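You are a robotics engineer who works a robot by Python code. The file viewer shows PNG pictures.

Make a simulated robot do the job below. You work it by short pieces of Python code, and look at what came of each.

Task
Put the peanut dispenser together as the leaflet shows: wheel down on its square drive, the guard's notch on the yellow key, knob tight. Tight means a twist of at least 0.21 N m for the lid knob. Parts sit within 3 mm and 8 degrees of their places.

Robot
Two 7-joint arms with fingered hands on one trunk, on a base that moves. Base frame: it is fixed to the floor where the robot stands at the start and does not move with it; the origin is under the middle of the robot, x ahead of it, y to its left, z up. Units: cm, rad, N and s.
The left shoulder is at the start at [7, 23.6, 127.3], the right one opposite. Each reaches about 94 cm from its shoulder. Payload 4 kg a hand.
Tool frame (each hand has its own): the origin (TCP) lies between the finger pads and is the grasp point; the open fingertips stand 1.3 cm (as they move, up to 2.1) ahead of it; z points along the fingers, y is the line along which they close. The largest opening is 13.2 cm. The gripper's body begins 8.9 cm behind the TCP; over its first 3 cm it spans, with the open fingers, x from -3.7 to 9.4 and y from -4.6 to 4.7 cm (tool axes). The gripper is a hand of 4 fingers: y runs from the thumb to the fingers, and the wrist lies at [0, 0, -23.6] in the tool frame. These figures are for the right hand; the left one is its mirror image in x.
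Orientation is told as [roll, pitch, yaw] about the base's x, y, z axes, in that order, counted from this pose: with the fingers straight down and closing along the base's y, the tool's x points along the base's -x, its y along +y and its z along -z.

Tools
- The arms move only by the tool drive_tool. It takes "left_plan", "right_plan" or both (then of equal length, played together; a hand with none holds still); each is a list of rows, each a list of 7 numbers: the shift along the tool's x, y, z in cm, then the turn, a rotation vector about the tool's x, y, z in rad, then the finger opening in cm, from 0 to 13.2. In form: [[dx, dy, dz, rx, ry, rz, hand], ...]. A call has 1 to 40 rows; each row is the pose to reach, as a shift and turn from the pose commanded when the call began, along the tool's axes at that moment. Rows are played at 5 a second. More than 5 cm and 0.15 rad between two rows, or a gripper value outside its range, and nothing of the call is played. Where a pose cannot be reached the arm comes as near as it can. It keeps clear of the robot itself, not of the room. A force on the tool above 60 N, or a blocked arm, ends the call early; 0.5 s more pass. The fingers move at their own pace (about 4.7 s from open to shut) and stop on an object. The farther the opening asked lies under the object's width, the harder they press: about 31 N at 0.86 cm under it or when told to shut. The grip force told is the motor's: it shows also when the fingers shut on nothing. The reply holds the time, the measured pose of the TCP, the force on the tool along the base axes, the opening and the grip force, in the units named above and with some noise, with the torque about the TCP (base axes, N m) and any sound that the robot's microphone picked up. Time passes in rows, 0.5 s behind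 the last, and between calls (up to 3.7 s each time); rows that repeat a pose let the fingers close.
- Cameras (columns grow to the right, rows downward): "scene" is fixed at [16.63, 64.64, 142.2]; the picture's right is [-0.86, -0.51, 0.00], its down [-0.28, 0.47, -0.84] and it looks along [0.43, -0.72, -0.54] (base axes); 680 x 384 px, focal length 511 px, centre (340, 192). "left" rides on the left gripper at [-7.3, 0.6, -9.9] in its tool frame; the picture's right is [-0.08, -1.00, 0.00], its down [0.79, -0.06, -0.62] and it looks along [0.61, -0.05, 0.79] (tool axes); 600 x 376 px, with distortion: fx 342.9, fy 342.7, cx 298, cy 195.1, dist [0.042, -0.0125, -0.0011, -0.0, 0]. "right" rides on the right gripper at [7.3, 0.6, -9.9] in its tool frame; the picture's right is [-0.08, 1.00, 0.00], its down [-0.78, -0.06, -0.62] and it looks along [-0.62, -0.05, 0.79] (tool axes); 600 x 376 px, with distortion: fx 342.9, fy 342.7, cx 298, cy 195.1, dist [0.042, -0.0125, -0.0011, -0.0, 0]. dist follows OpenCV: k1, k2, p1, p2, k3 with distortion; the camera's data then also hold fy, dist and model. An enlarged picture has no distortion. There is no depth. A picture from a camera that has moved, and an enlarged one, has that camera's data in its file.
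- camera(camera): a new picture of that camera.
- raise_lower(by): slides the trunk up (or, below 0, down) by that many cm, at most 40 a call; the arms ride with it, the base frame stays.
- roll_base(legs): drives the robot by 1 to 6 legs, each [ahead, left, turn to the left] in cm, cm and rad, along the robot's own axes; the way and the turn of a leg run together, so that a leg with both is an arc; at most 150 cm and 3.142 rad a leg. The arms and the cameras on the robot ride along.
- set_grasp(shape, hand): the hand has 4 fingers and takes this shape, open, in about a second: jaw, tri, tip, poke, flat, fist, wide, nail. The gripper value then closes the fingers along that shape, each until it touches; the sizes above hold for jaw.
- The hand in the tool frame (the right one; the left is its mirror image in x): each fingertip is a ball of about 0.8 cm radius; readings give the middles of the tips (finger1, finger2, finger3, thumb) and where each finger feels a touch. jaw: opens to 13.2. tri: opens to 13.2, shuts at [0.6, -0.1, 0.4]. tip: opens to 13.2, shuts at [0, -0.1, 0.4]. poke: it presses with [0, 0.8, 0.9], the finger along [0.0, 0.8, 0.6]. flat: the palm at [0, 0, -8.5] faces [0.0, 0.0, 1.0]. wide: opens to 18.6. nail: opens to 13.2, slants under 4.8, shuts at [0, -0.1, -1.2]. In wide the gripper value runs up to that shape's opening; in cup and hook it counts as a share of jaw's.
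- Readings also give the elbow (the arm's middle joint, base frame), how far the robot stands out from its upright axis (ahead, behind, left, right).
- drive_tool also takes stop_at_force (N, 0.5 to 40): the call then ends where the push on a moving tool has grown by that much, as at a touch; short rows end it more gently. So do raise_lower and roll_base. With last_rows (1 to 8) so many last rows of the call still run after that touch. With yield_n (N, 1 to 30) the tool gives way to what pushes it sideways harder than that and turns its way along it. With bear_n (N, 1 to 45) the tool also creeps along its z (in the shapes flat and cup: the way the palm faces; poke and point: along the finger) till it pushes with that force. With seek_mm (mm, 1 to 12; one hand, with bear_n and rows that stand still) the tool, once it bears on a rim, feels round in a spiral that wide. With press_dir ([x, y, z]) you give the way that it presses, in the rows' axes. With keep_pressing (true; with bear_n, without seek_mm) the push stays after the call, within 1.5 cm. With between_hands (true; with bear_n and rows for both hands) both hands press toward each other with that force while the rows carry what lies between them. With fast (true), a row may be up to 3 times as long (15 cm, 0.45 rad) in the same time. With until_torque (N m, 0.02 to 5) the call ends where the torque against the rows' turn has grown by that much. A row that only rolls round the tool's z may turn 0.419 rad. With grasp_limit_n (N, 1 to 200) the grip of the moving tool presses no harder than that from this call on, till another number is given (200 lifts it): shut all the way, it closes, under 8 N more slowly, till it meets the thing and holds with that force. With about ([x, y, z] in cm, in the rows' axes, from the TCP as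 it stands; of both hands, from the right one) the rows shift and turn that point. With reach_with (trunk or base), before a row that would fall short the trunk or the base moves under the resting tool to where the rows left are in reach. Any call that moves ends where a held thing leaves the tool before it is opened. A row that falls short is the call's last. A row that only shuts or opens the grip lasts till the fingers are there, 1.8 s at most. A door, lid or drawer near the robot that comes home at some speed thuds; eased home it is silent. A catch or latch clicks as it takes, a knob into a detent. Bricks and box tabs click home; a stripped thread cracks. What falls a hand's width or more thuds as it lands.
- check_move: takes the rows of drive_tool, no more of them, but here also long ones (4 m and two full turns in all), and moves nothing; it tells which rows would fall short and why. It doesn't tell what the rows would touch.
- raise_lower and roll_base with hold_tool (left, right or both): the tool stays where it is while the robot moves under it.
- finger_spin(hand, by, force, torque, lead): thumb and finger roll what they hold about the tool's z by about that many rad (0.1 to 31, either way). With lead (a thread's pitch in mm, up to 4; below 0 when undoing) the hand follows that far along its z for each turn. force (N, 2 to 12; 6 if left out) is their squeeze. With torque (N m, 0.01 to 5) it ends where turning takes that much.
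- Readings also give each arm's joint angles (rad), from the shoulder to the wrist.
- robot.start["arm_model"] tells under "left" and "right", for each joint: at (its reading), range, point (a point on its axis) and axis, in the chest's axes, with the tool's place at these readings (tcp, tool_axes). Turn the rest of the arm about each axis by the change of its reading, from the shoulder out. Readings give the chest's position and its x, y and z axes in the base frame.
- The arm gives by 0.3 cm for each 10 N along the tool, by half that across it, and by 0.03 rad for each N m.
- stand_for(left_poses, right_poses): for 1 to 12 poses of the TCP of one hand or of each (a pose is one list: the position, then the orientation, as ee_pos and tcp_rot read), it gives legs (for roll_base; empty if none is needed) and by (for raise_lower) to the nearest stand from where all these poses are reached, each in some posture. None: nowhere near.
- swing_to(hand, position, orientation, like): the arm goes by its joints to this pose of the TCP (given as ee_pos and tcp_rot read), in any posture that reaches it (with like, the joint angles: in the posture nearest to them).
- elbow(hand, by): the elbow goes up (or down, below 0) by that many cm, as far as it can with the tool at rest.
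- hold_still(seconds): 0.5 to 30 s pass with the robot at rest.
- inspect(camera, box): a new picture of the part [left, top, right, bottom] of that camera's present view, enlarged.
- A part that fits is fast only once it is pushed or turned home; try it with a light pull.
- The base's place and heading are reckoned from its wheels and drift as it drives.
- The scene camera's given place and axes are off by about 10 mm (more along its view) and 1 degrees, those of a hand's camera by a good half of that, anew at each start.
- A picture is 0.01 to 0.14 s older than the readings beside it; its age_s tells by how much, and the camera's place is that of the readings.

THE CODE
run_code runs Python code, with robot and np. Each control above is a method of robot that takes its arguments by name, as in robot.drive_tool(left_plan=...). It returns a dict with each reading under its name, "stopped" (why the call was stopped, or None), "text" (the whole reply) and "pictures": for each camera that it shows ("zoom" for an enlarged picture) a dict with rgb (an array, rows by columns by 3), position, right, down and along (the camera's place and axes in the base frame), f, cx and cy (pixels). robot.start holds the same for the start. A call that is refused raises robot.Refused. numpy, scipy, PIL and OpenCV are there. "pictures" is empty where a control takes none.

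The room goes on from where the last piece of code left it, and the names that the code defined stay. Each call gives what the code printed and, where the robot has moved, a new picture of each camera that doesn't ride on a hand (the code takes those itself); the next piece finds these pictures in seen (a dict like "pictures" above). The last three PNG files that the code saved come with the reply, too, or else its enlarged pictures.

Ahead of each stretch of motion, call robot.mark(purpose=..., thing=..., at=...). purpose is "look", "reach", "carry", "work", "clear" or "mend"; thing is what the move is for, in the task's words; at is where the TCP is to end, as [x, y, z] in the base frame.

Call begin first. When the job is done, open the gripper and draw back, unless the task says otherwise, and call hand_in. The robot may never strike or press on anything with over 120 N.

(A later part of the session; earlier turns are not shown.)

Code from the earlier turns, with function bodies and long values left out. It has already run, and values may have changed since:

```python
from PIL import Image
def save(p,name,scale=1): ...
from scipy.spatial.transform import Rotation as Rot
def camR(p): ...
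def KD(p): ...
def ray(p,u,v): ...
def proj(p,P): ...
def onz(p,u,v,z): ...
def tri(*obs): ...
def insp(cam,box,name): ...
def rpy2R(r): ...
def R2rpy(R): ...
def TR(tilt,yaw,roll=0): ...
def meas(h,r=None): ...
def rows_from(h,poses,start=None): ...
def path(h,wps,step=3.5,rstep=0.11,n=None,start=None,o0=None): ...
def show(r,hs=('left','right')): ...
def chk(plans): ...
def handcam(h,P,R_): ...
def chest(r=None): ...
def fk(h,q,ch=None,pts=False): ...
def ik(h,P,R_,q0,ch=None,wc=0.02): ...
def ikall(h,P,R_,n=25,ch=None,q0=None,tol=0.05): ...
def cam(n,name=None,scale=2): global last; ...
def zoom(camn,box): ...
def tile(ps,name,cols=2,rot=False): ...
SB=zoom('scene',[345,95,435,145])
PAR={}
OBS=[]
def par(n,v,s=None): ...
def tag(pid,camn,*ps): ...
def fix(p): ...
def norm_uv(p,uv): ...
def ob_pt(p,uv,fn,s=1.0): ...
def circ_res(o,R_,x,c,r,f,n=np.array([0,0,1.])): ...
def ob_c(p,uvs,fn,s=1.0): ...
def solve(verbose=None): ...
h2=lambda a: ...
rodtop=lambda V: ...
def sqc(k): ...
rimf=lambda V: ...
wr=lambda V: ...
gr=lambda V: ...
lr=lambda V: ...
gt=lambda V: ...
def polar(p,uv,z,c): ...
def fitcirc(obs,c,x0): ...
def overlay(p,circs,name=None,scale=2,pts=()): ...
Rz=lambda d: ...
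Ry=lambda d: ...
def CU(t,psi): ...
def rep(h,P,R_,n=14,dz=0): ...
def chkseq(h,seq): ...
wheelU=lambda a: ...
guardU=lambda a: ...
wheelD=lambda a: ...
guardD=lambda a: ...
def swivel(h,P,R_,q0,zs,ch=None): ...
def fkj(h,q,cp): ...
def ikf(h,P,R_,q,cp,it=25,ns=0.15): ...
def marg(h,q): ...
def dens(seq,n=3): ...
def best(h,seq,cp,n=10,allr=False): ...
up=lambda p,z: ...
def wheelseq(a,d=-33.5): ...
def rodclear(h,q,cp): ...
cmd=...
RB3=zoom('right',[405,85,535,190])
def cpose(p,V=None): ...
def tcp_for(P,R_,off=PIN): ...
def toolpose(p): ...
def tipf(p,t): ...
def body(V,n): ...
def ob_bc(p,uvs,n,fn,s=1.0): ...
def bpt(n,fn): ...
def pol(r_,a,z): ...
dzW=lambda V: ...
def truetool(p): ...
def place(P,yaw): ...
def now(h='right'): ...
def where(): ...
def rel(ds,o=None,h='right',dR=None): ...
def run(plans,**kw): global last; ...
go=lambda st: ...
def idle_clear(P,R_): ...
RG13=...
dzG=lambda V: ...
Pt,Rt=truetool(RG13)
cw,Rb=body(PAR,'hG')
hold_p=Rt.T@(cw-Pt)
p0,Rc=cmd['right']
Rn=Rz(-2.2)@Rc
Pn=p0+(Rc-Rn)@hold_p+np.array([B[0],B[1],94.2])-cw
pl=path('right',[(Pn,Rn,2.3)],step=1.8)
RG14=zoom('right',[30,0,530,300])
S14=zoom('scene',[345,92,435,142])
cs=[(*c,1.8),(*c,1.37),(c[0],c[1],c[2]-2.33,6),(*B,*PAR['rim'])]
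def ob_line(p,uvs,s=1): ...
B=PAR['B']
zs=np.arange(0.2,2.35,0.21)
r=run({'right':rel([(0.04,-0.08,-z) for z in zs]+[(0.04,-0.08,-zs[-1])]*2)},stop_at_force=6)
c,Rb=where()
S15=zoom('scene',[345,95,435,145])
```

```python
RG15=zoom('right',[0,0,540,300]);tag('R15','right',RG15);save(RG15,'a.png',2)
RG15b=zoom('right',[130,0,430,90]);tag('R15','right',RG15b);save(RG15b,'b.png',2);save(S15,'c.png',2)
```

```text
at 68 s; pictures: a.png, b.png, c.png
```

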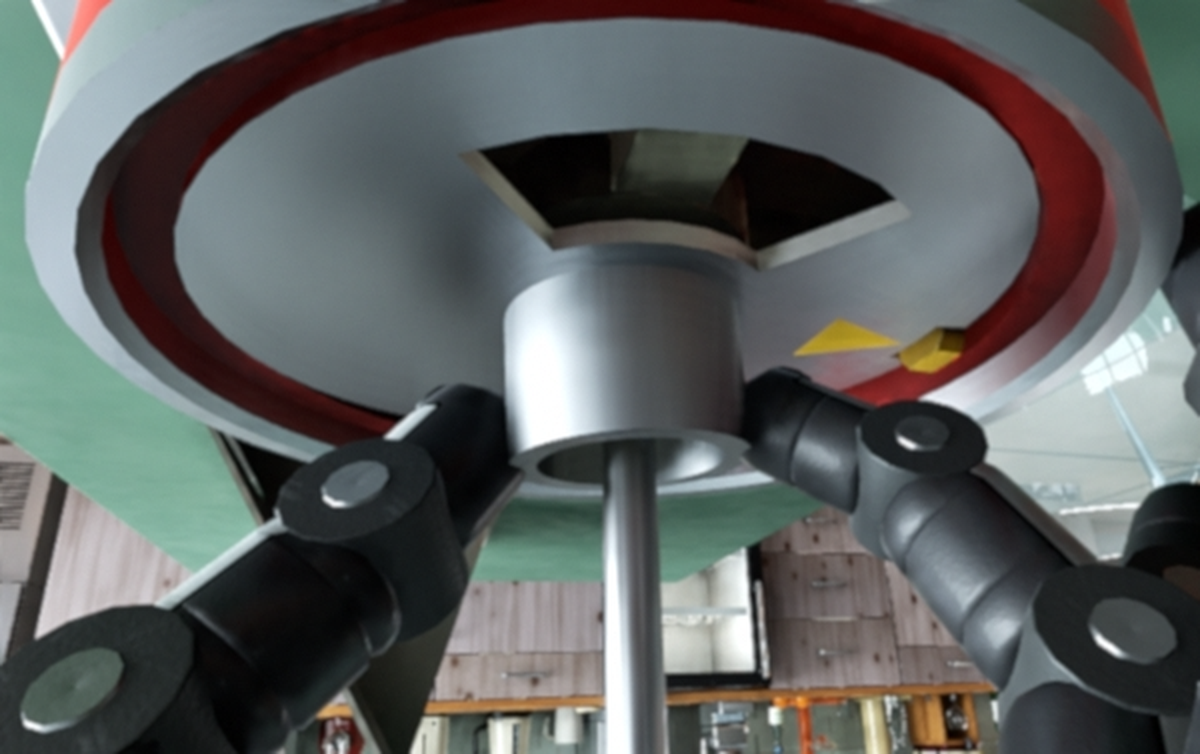

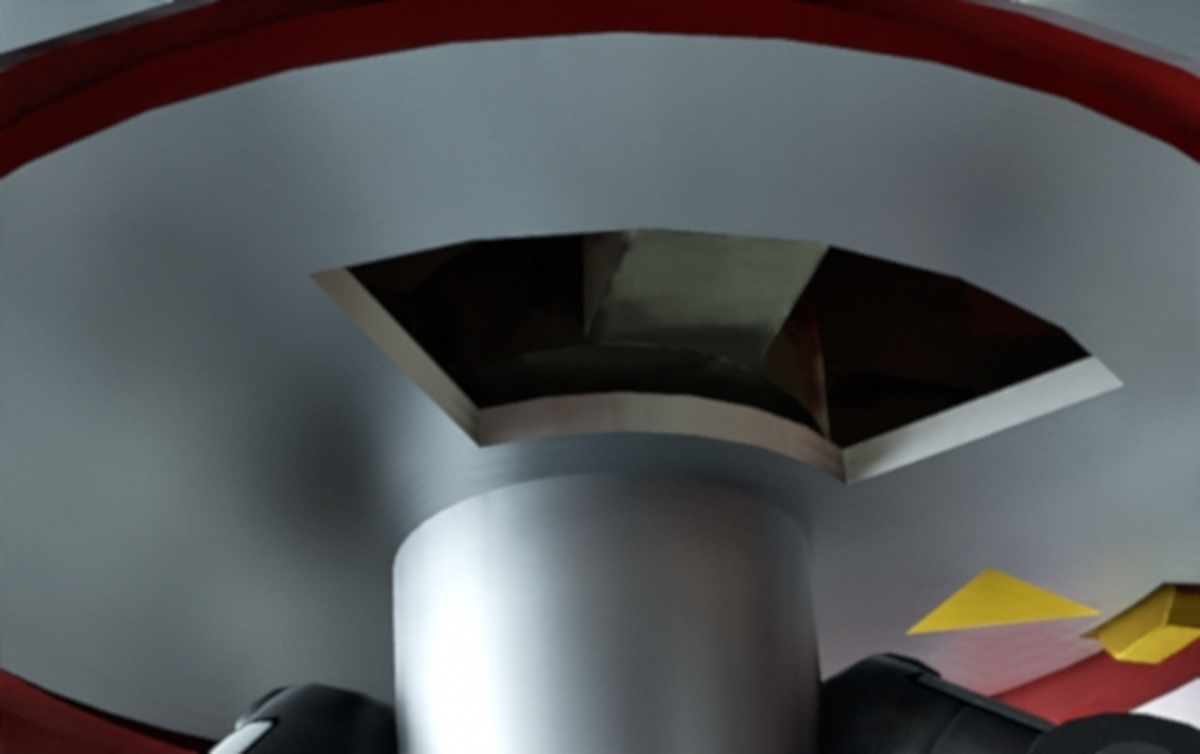

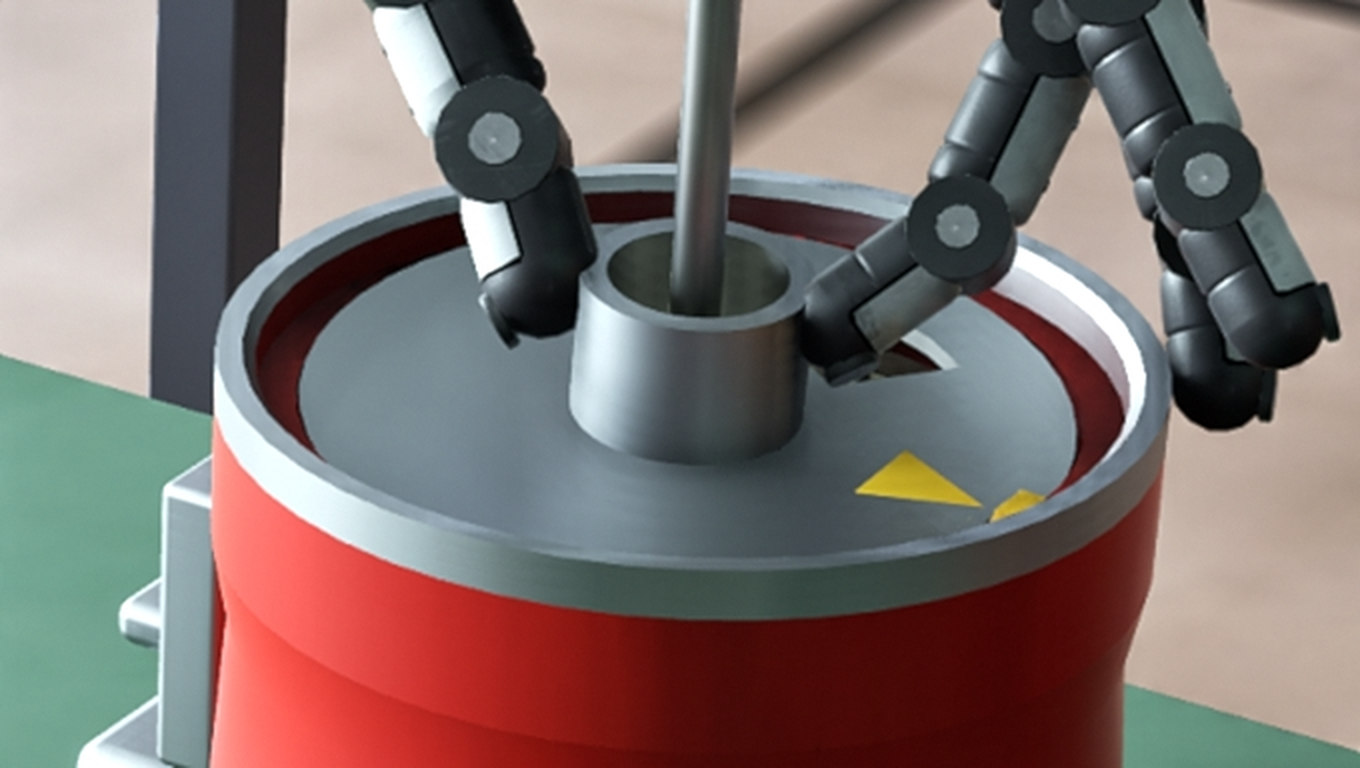

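```python
def bodyco(p,uv,n,dz):
    o,d=ray(fix(p),*uv);c,Rb=body(PAR,n);t=((c+Rb[:,2]*dz-o)@Rb[:,2])/(d@Rb[:,2]);return Rb.T@(o+t*d-c)
GF={k:bodyco(RG13,h2(uv),'hG',dzG(PAR)) for k,uv in dict(w1=(398,183),w2=(524,324),w3=(798,361),w4=(1002,285),t0=(990,472),t1=(906,432),t2=(845,486)).items()};print(GF)
par('p_R15',np.zeros(6),[.15,.15,.15,.005,.005,.005]);par('hG3',[*c,0,0,np.radians(176)])
for k,uv in dict(w1=(309,274),w2=(481,447),w3=(847,484),w4=(1124,384),t0=(1103,612),t1=(990,568),t2=(906,635)).items(): ob_pt(RG15b,h2(uv),bpt('hG3',lambda V,k=k:GF[k]),2)
ob_bc(RG15,h2([(537,467),(722,461),(630,438)]),'hG3',lambda V:(0,V['Gr'][3]),1.5)
ob_c(RG15,h2([(25,215),(50,300),(130,377),(250,441),(1183,200),(1150,305),(1080,370),(720,488)]),rimf,1.5)
ob_line(RG15,h2([(631,520),(636,740)]))
ob_bc(S15,h2([(608,268),(790,278),(700,317),(660,234),(750,242)]),'hG3',lambda V:(0,V['Gr'][3]),1)
ob_bc(S15,h2([(690,463),(600,441),(780,447)]),'hG3',lambda V:(dzG(V),V['Gr'][2]),1.5)
for k,uv in dict(w4=(958,369),t0=(983,506),t1=(905,450),t2=(854,492)).items(): ob_pt(S15,h2(uv),bpt('hG3',lambda V,k=k:GF[k]),1.2)
solve(['B','hG3','p_R15']);B=PAR['B'];c3,Rb3=body(PAR,'hG3');print(c3[:2]-B,(c3-2.5*Rb3[:,2])[:2]-B,np.degrees(PAR['hG3'][3:]))
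print('ledge1',fitcirc([(SB,h2([(330,440),(420,350),(600,304),(800,314),(960,375),(1045,470)])),(RB3,h2([(846,290),(780,455),(490,616),(340,560)]))],B,[89.4,5.6]))
print('ledge2 inner',fitcirc([(SB,h2([(299,400),(400,290),(620,241),(850,265),(1020,345),(1085,440)])),(RG15,h2([(174,240),(250,355),(380,411),(1040,210),(1000,300)]))],B,[90.4,6.1]))
print([polar(RG15,h2(uv),90.2,B) for uv in[(174,240),(250,355),(380,411),(1040,210),(1000,300),(630,18),(400,53),(880,56)]])
```

```text
{'w1': array([-2.774,  3.65 , -2.314]), 'w2': array([-1.458,  1.94 , -2.314]), 'w3': array([ 1.481,  1.922, -2.314]), 'w4': array([ 2.842,  3.632, -2.314]), 't0': array([ 5.22 , -0.083, -2.314]), 't1': array([ 3.482,  0.711, -2.314]), 't2': array([ 3.463, -0.893, -2.314])}
rms per obs [0.1, 0.1, 0.6, 1.0, 0.3, 0.7, 0.9, 1.1, 0.8, 1.4, 0.2, 0.1, 0.7, 1.1, 1.4, 0.8, 0.4, 0.2, 0.0, 0.3, 1.1, 0.7, 0.2, 0.5, 0.1, 0.2, 0.1, 0.4, 0.6, 0.1, 1.0, 0.5, 0.1, 0.4, 0.2, 0.3, 0.4, 0.2, 0.2, 0.1, 0.0, 0.5, 1.0, 0.4, 0.2, 0.5, 0.4, 0.1, 0.5, 0.4, 0.1, 0.1, 0.3, 0.1, 0.9, 0.8, 0.2, 0.5, 0.4, 0.2, 0.2, 0.4, 0.6, 0.9, 1.9, 0.6, 1.4, 0.9, 0.6, 0.6, 0.6, 0.7, 0.9, 0.3, 1.0, 0.3, 0.2, 0.8, 0.4, 0.7, 0.9, 0.6, 1.0, 1.2, 1.8, 0.8, 0.8, 0.4, 0.4, 0.5, 0.6, 0.5, 0.2, 0.6, 0.6, 1.4, 1.1, 0.5, 0.2, 0.3, 0.2, 0.1, 0.4, 0.3, 0.6, 0.2, 0.5, 0.2, 0.9, 0.2, 0.5, 0.4, 1.2, 0.9]
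B [ 62.766 -35.401] +- [0.054 0.058]
p_R15 [ 0.095 -0.057 -0.129  0.002 -0.004  0.   ] +- [0.072 0.073 0.057 0.004 0.004 0.003]
hG3 [ 62.715 -35.347  92.47   -0.039  -0.04    3.086] +- [0.057 0.067 0.067 0.007 0.004 0.006]
[-0.051  0.055] [ 0.05  -0.044] [ -2.251  -2.319 176.788]
ledge1 (array([89.354,  5.564]), np.float64(5.7))
ledge2 inner (array([90.167,  6.039]), np.float64(5.4))
[(6.12, -11.8), (6.19, 19.6), (5.89, 47.4), (5.99, -138.6), (5.8, -161.5), (5.79, -78.5), (5.77, -57.2), (5.89, -102.2)]
at 68 s; pictures: none, as the robot has not moved
```

```python
p0,Rc=cmd['right'];dR=Rot.from_rotvec(np.radians([0.8,1.1,0])).as_matrix();Rn=dR@Rc
robot.mark(purpose='work',thing='guard',at=[float(p0[0]-.15),float(p0[1]+.13),float(p0[2]-.45)])
pl=[(p0+np.array(d),Rn,2.3) for d in((-.08,.07,.1),(-.16,.14,.1),(-.16,.14,0),(-.16,.14,-.15),(-.16,.14,-.3),(-.16,.14,-.42),(-.16,.14,-.52),(-.16,.14,-.52),(-.16,.14,-.52))]
r=run({'right':pl},stop_at_force=8);cmd['right']=(cmd['right'][0],Rn);c,Rb=where();print(r['right_fingertips'])
R16=cam('right','r.png',2);S16=zoom('scene',[345,95,435,145]);tag('S','scene',S16)
overlay(S16,[(*B,92.05,1.8),(*B,92.05,1.37),(*B,92.05-2.32,1.8),(*B,*PAR['rim'])],'a.png');
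```

```text
t 69.6 stopped: None
  right [62.58, -35.4, 91.93] [  0.5 -34.  107. ] F [1.5, -0.7, 2.1] T [-0.02, -0.03, -0.03] open 3.16 grip 15.0
  | left_mean force: [0.0, 0.29, -0.37]
  | right_mean force: [1.23, -1.37, 3.58]
  | right_touch: [-, [0.04, 1.55, 0.4], -, [-0.08, -1.93, 0.29]]
  | right joints allow a turn about the tool's z of: [4.538, -2.094]
part [ 62.702 -35.139  91.901] off rod [-0.064  0.262] rpy [ -0.784  -0.458 176.431]
[[2.31, 7.83, 0.39], [0.0, 2.2, 0.59], [-2.26, 8.76, 0.01], [-0.01, -2.56, 0.39]]
at 70 s; pictures: scene, r.png, a.png
```

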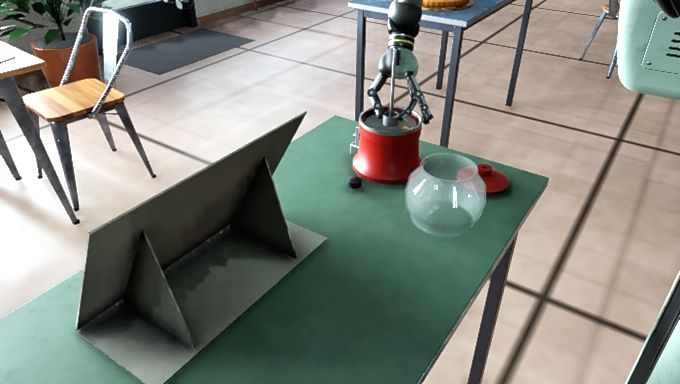

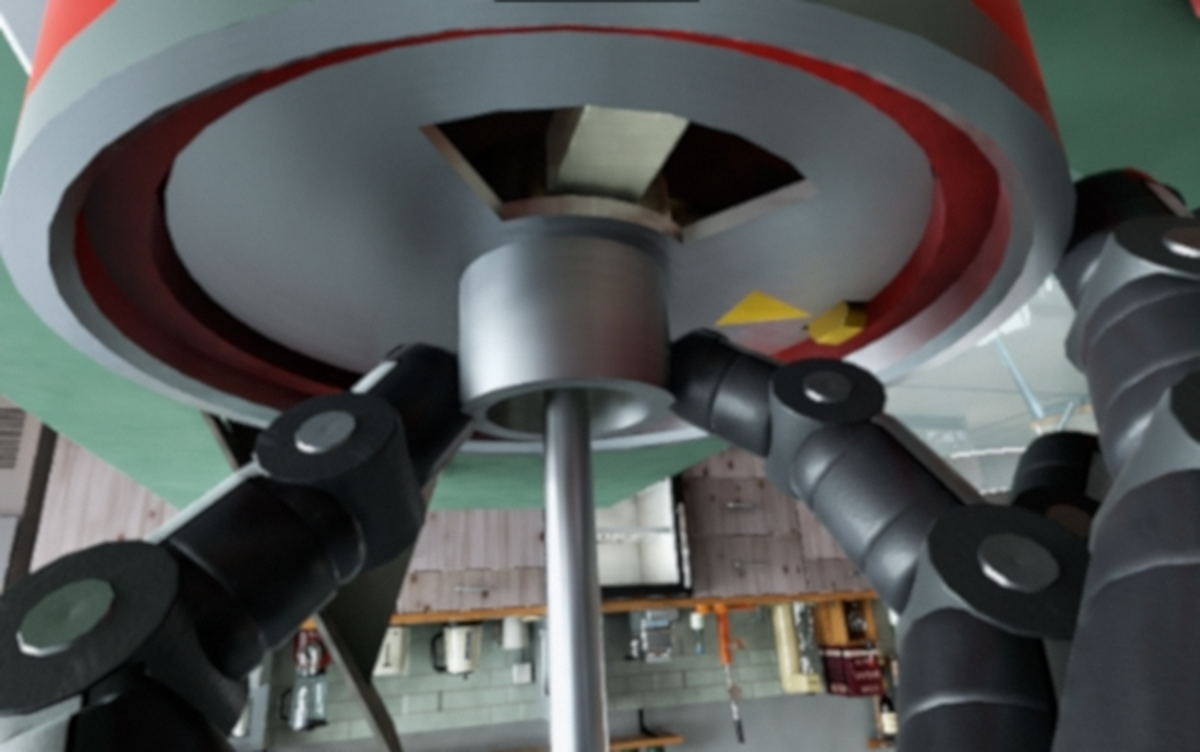

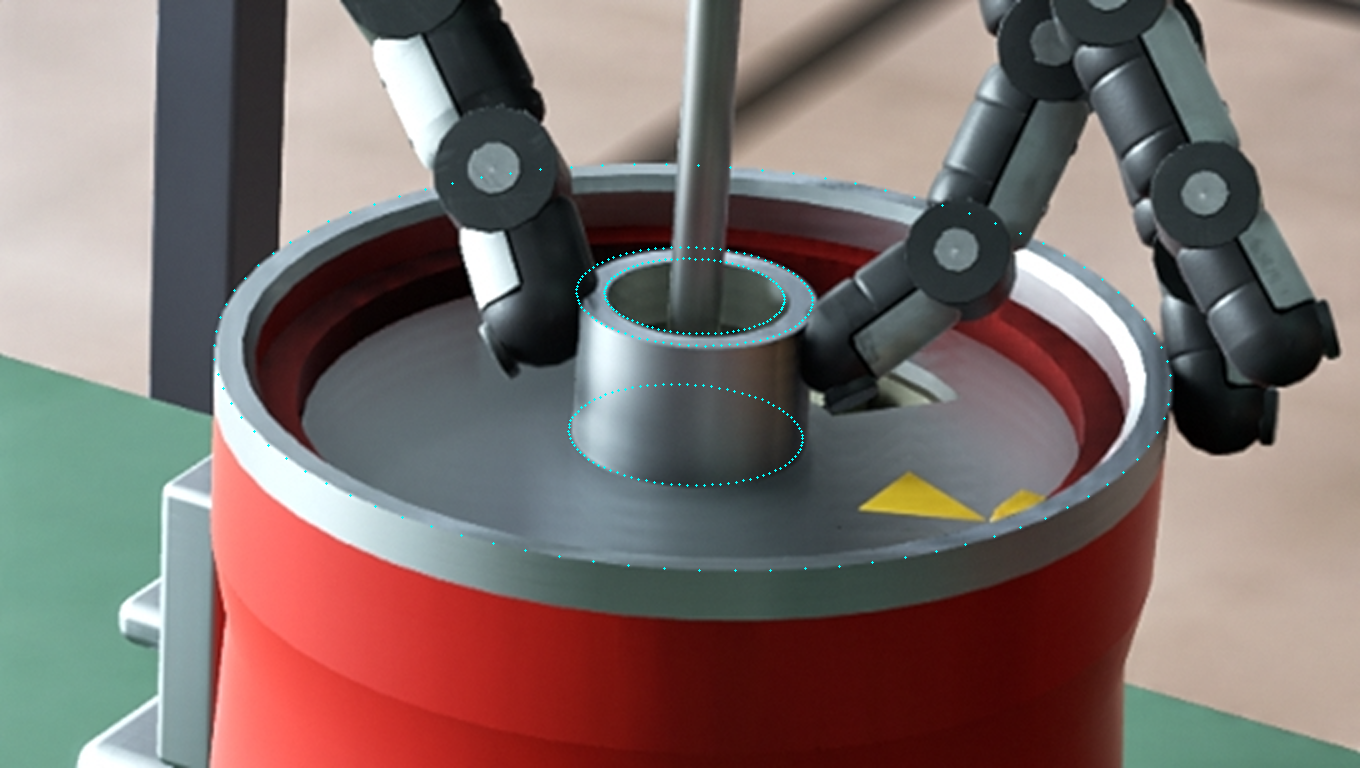

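```python
SH16=zoom('scene',[340,0,460,130]);tag('S','scene',SH16);save(SH16,'h.png',2);T16=now()
p0,R0_=cmd['right'];Gl=PAR['Gl'];f=np.array([np.cos(np.radians(107)),np.sin(np.radians(107)),0])
Rgl=TR(0,30);PgGl=tcp_for((Gl[0],Gl[1],Gl[2]-0.55),Rgl)
out=rel([(0,0,0.1)]*3,o=5.8)+path('right',[(p0-f*1.0+[0,0,3],R0_,6.2),(p0-f*6+[-2,0,8],R0_,7.5)],step=2.0,start=(p0+[0,0,.1],R0_),o0=5.8)
go=lambda st:path('right',[((53,-42.5,103),TR(22,85),10),((45.5,-32,101),TR(8,52),12.5),(PgGl+[0,0,5.5],Rgl,13.2)],step=3.0,start=st,o0=7.5)
c_=chk({'right':out+go(out[-1][:2])})
if 'every row' in c_['text']:
    robot.mark(purpose='clear',thing='guard',at=[float(x) for x in out[-1][0]])
    r=run({'right':out})
    robot.mark(purpose='reach',thing='globe',at=[float(x) for x in PgGl])
    if not r['stopped']:
        r=run({'right':go(cmd['right'])})
        r=robot.set_grasp(shape='jaw',hand='right');last=r;show(r,('right',));print(r['right_joint angles'],r['right_fingertips'])
        R17=cam('right');tag('R17','right',R17);overlay(R17,[Gl[:4]],'r.png')
        S17=zoom('scene',[345,95,435,145]);tag('S','scene',S17)
        overlay(S17,[(*B,92.03,1.8),(*B,92.03,1.37),(*B,92.03-2.32,6),(*B,*PAR['rim'])],'a.png')
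```

```text
every row is in reach
right fingertips at the last pose, as now bent (base frame): [[37.4, -16.7, 95.2], [42.3, -20.5, 95.1], [40.9, -13.6, 95.6], [44.6, -24.5, 95.3]]
t 74.0 stopped: None
  right [62.21, -41.1, 99.62] [  0.5 -34.  107. ] F [0.0, -0.5, 0.1] T [0.0, -0.01, -0.03] open 7.29 grip 0.1
  | right joints allow a turn about the tool's z of: [4.538, -1.92]
t 78.2 stopped: None
  right [43.5, -22.21, 95.45] [-0.3 -0.5 30.4] F [-0.8, -0.2, 0.4] T [0.05, -0.02, 0.02] open 13.18 grip 0.1
  | right joints allow a turn about the tool's z of: [1.745, -4.363]
t 79.1 stopped: None
  right [43.5, -22.24, 95.44] [-0.3 -0.5 30.4] F [0.0, -0.2, -0.5] T [0.02, -0.02, 0.03] open 13.17 grip 0.1
[1.648, 0.414, -2.025, 2.192, -1.183, -0.195, 1.197] [[2.29, 7.3, 0.69], [0.02, 7.44, 0.52], [-2.25, 7.41, 0.52], [-0.04, -7.69, 0.43]]
at 79 s; pictures: scene, h.png, r.png, a.png
```

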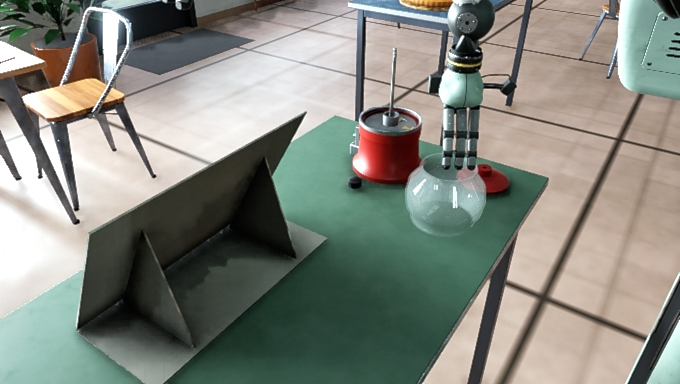

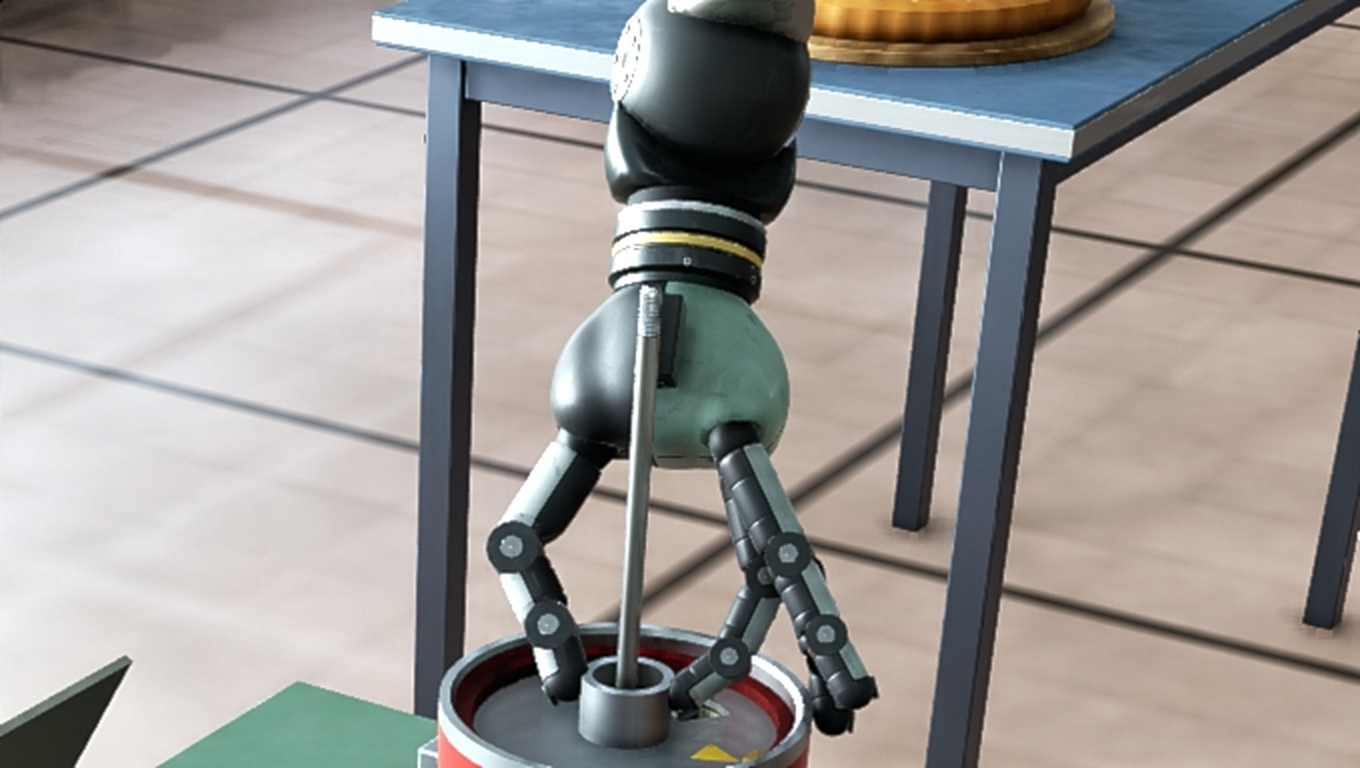

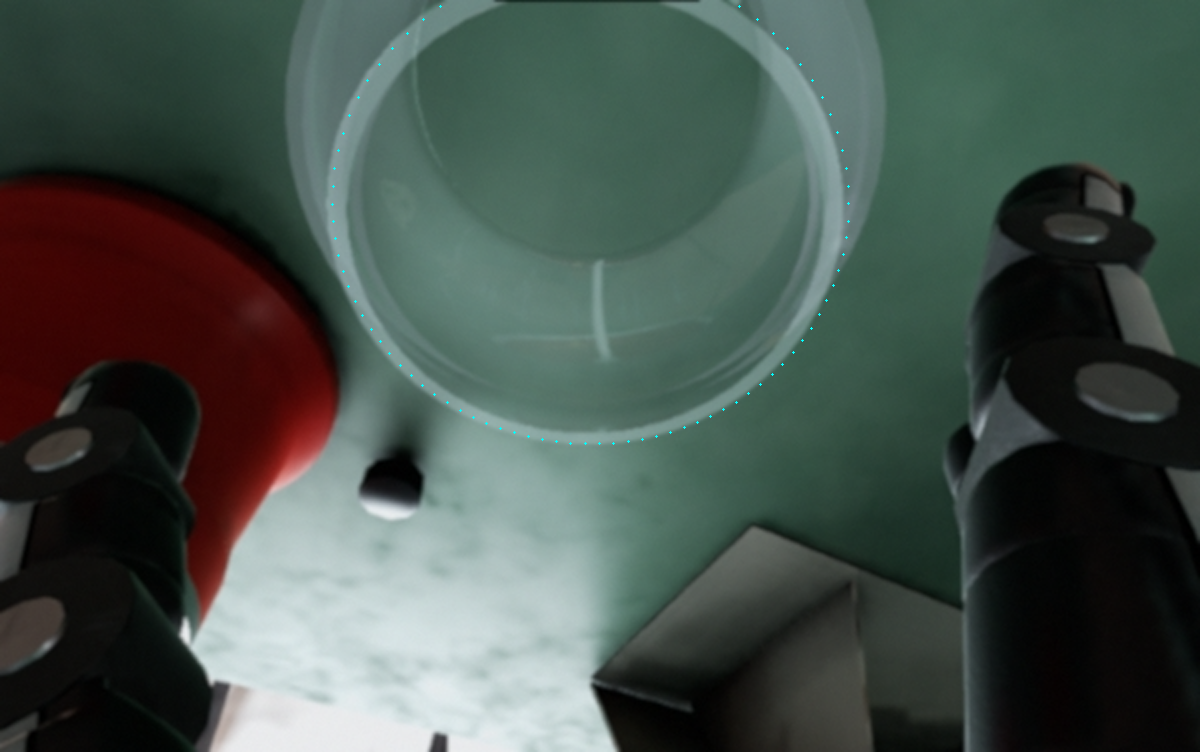

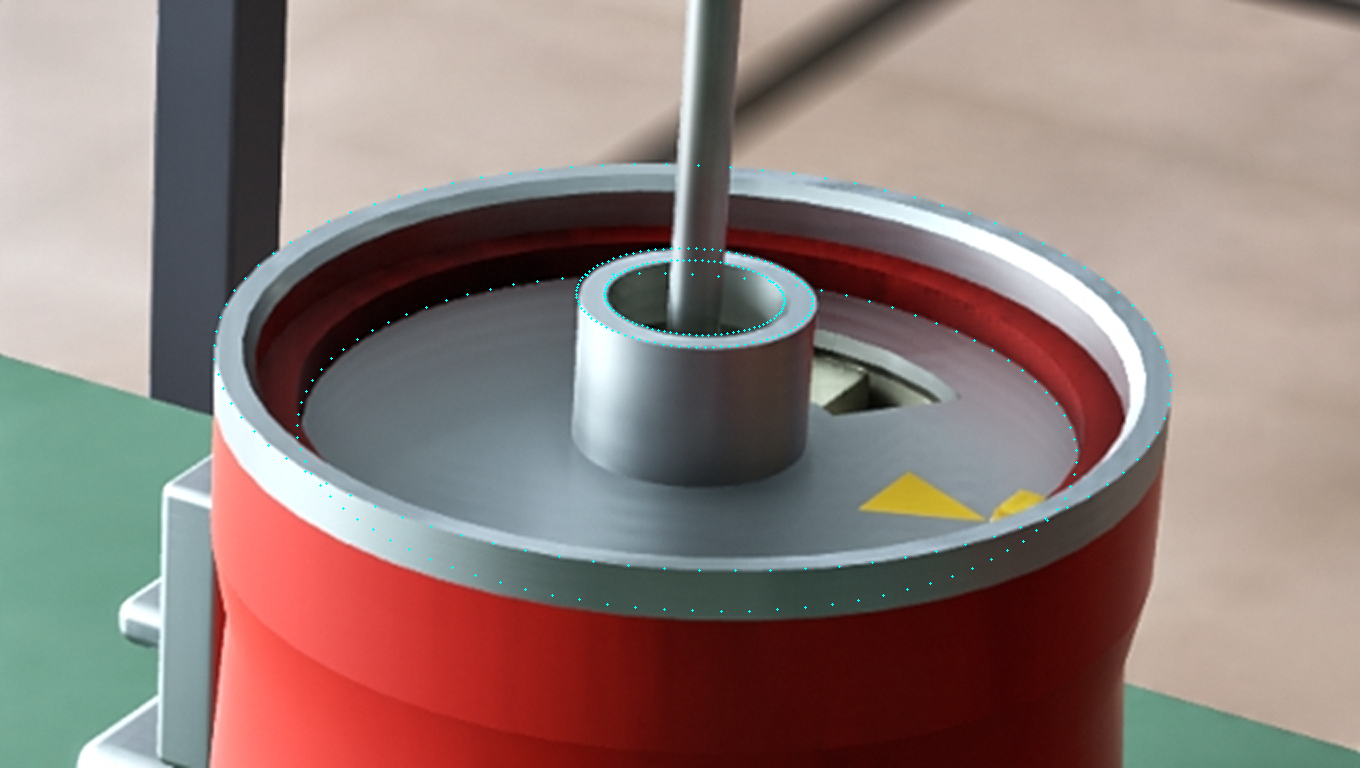

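```python
SH17=zoom('scene',[400,0,530,180]);tag('S','scene',SH17);P17,Rt17=now()
pts=[P17+Rt17@np.array([x,0,z]) for x in(-6,-4,0,4,8) for z in(0,-4,-8,-12,-16,-20,-24)]
im=overlay(SH17,[],None,3,pts);Image.fromarray(im[:,500:1500]).save('a.png')
RK17=zoom('right',[150,215,240,271]);tag('R17','right',RK17);Kn=PAR['Kn'];overlay(RK17,[(*Kn,1.6)],'b.png');
```

```text
at 79 s; pictures: a.png, b.png
```

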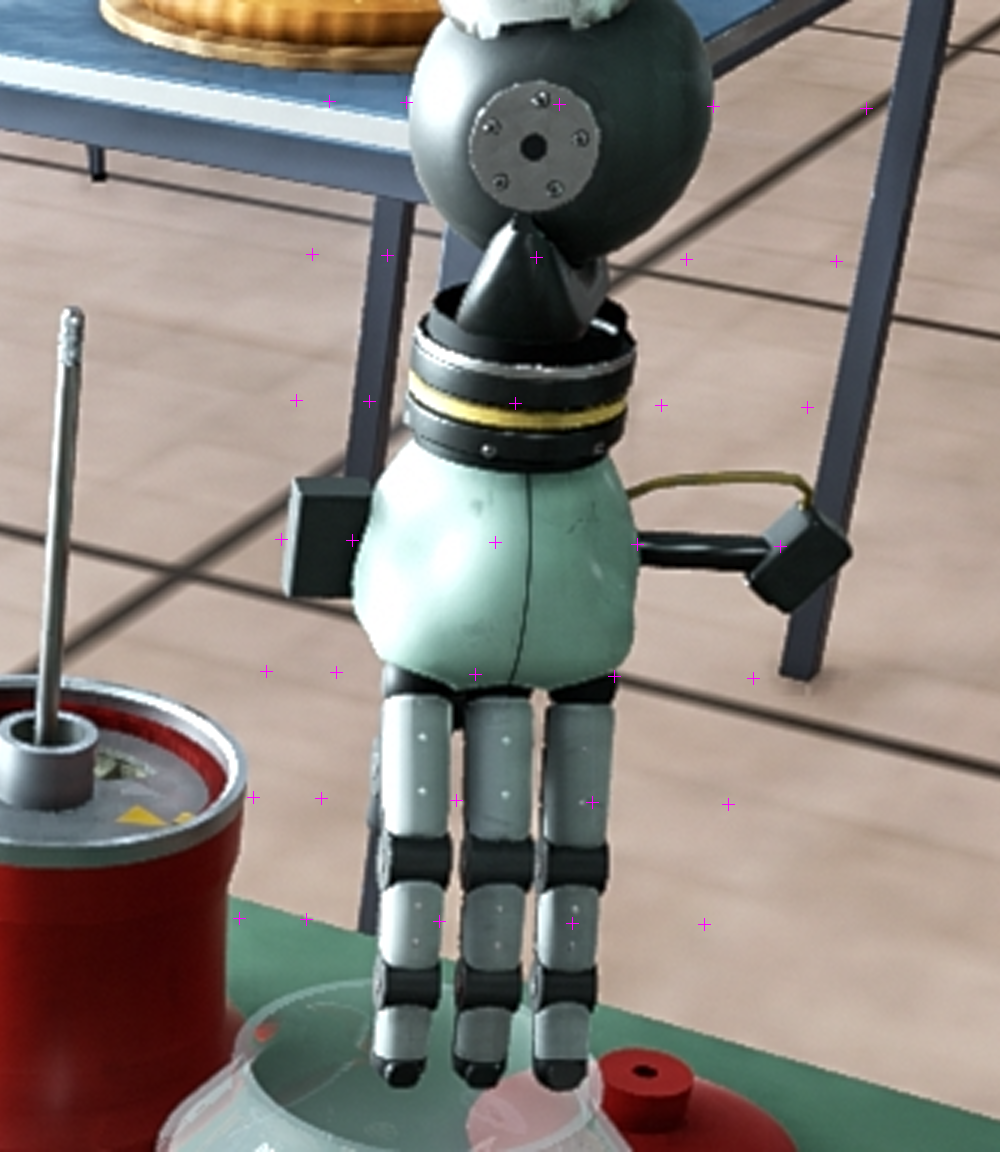

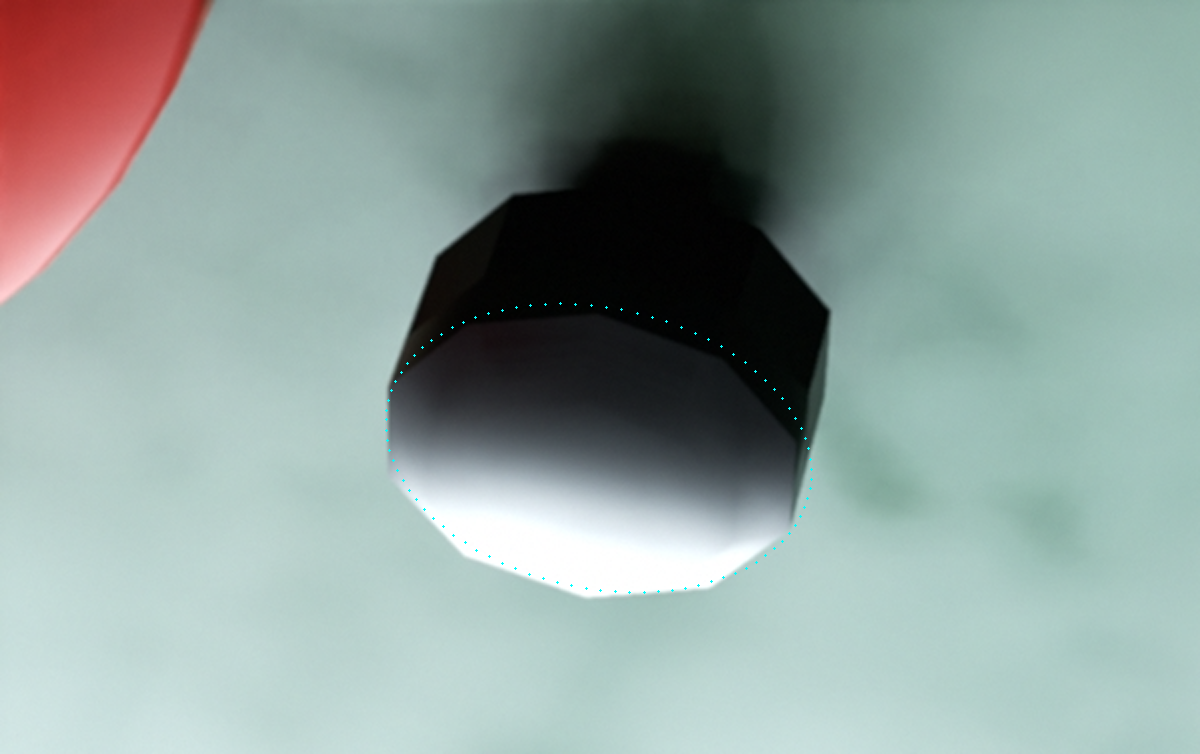

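```python
PgGl=tcp_for((Gl[0]+0.02,Gl[1]-0.05,Gl[2]-0.5),Rgl,np.array([0,-0.1,0.5]))
pl=path('right',[(PgGl,Rgl,13.0)],step=1.6)+[(PgGl,Rgl,9.8)]*4
r=run({'right':pl},grasp_limit_n=24);print(r['right_fingertips'])
R18=cam('right','r.png');S18=zoom('scene',[395,130,520,245]);save(S18,'a.png',2)
```

```text
t 82.8 stopped: None
  right [43.42, -22.47, 90.19] [-0.2 -0.5 30.4] F [0.1, 0.7, 0.4] T [-0.02, 0.02, -0.01] open 10.13 grip 13.7
  | left_mean force: [0.05, -0.07, -0.03]
  | right_mean force: [-0.34, 0.48, 0.63]
  | right_touch: [[2.14, 5.04, 0.63], [0.0, 5.58, 0.51], [-2.05, 5.09, 0.57], [0.02, -5.41, 0.1]]
  | right joints allow a turn about the tool's z of: [1.92, -4.189]
[[2.33, 5.55, 0.59], [0.07, 6.03, 0.46], [-2.34, 5.67, 0.42], [-0.02, -6.16, 0.51]]
at 83 s; pictures: scene, r.png, a.png
```

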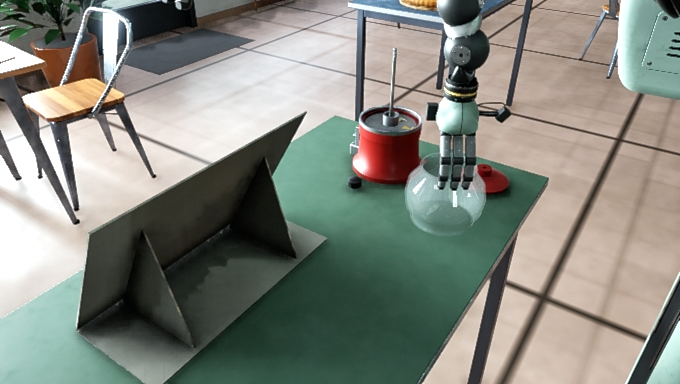

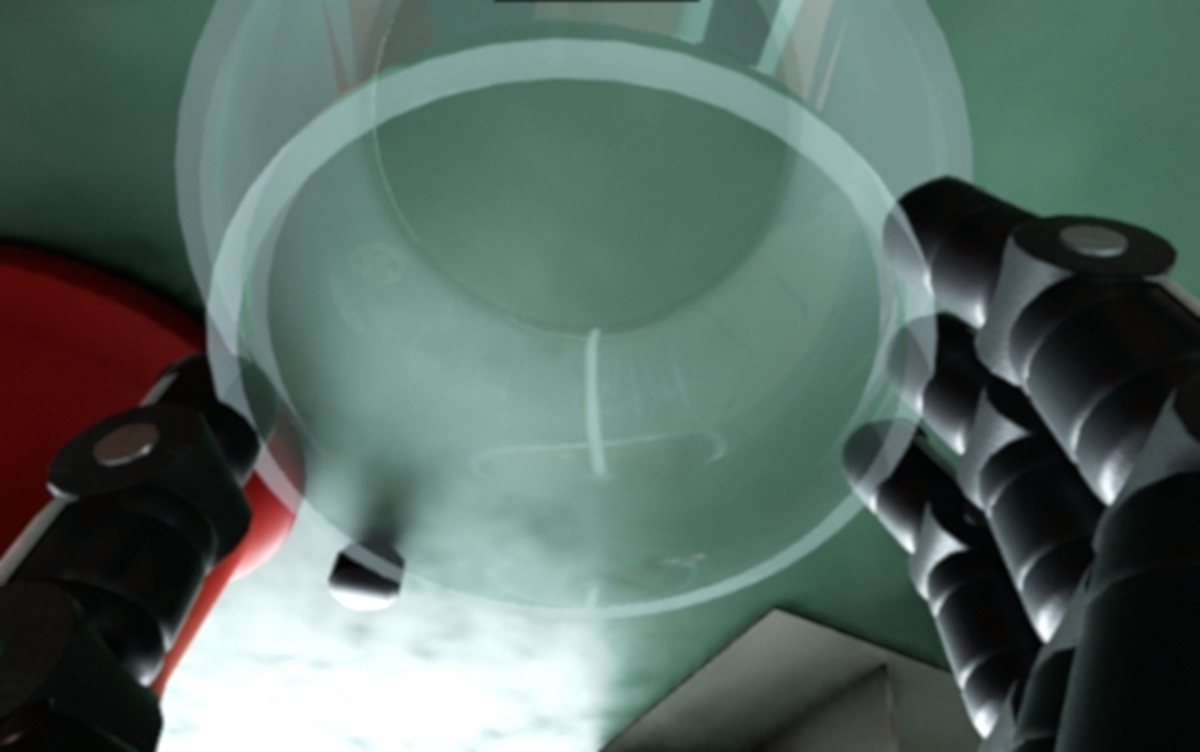

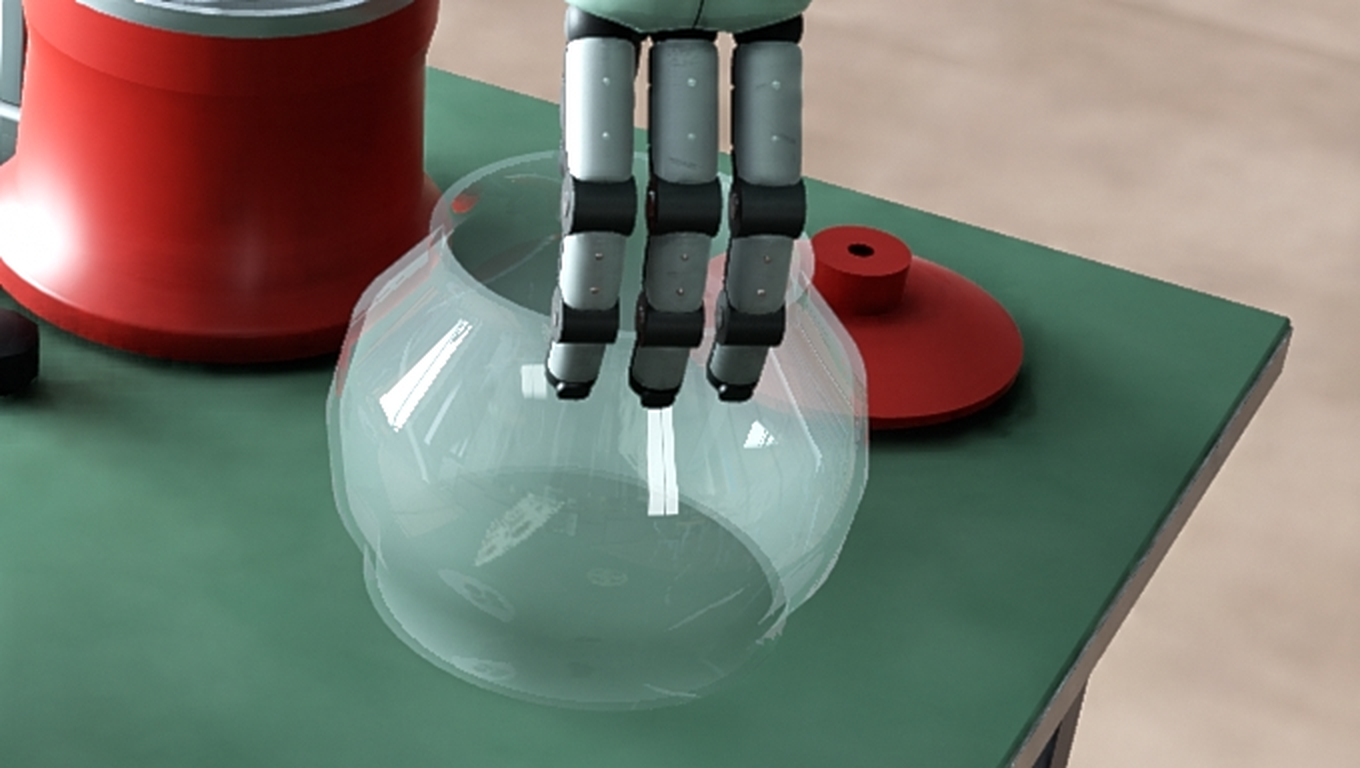

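```python
P18,Rt18=now();hold_p=Rt18.T@(np.array(Gl[:3])-P18);hold_R=Rt18.T;print(hold_p)
dxy=np.r_[B-Gl[:2],0];p0=cmd['right'][0];Pe=p0+dxy+[0,0,92.0-77.92]
pl=[(p0,Rgl,9.0)]+path('right',[(p0+[0,0,4],Rgl,9),(p0+dxy*.25+[0,0,22],Rgl,9),(p0+dxy*.55+[0,0,31.5],Rgl,9),(p0+dxy*.85+[0,0,31.7],Rgl,9),(p0+dxy+[0,0,26],Rgl,9),(Pe,Rgl,9)],step=2.3)
print(len(pl));c_=chk({'right':pl})
if 'every row' in c_['text']:
    robot.mark(purpose='carry',thing='globe',at=[float(Pe[0]),float(Pe[1]),float(Pe[2]-1.8)])
    r=run({'right':pl});print(r['right_joint angles'],r['right_fingertips'],r['chest position']);c,Rb=where()
    RG19=zoom('right',[70,0,510,315]);S19=zoom('scene',[335,55,450,145]);tag('R19','right',RG19);tag('S','scene',S19)
    cb=c-Rb[:,2]*12.6;cs=[(*c,5.6),(*cb,6.5),(*B,*PAR['rim'])]
    overlay(RG19,cs,'a.png');overlay(S19,cs,'b.png',3)
```

```text
[-0.285  0.174 -0.5  ]
30
every row is in reach
right fingertips at the last pose, as now bent (base frame): [[57.8, -31.8, 103.8], [59.6, -30.3, 103.9], [61.8, -29.4, 104.0], [65.8, -40.8, 104.0]]
t 89.3 stopped: None
  right [62.58, -35.38, 104.6] [-0.2 -0.5 30.4] F [0.5, -0.2, -4.4] T [0.02, 0.0, 0.05] open 9.82 grip 24.4
  | right_touch: [[2.05, 4.99, 0.59], [-0.02, 5.38, 0.53], [-2.02, 5.1, 0.48], [-0.01, -5.59, 0.04]]
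  | right joints allow a turn about the tool's z of: [2.443, -3.665]
[1.944, 0.606, -2.171, 1.712, -1.147, 0.239, 0.539] [[2.25, 5.54, 0.52], [0.07, 6.03, 0.46], [-2.27, 5.63, 0.52], [0.04, -6.32, 0.45]] [7.7, -13.11, 136.79]
part [ 62.703 -35.303 104.927] off rod [-0.062  0.098] rpy [ 0.05  -0.108 -0.086]
at 89 s; pictures: scene, a.png
```

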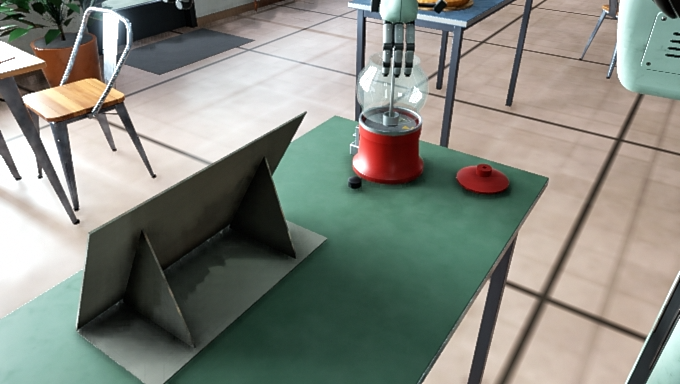

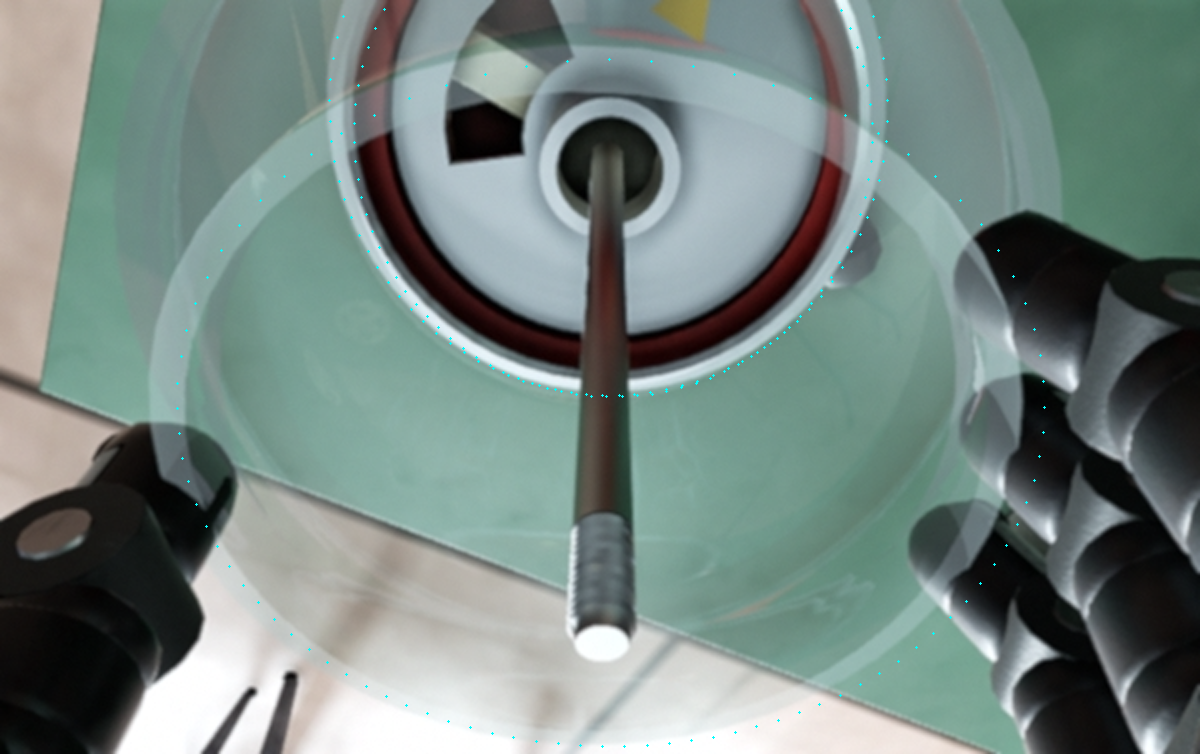

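```python
S19b=zoom('scene',[345,92,435,142]);tag('S','scene',S19b);overlay(S19b,[(*cb,6.5)],'a.png',2)
overlay(S19,[(*c,5.6)],'b.png',2)
RG19b=zoom('right',[175,30,405,175]);tag('R19','right',RG19b);save(RG19b,'c.png',2)
```

```text
at 89 s; pictures: a.png, b.png, c.png
```

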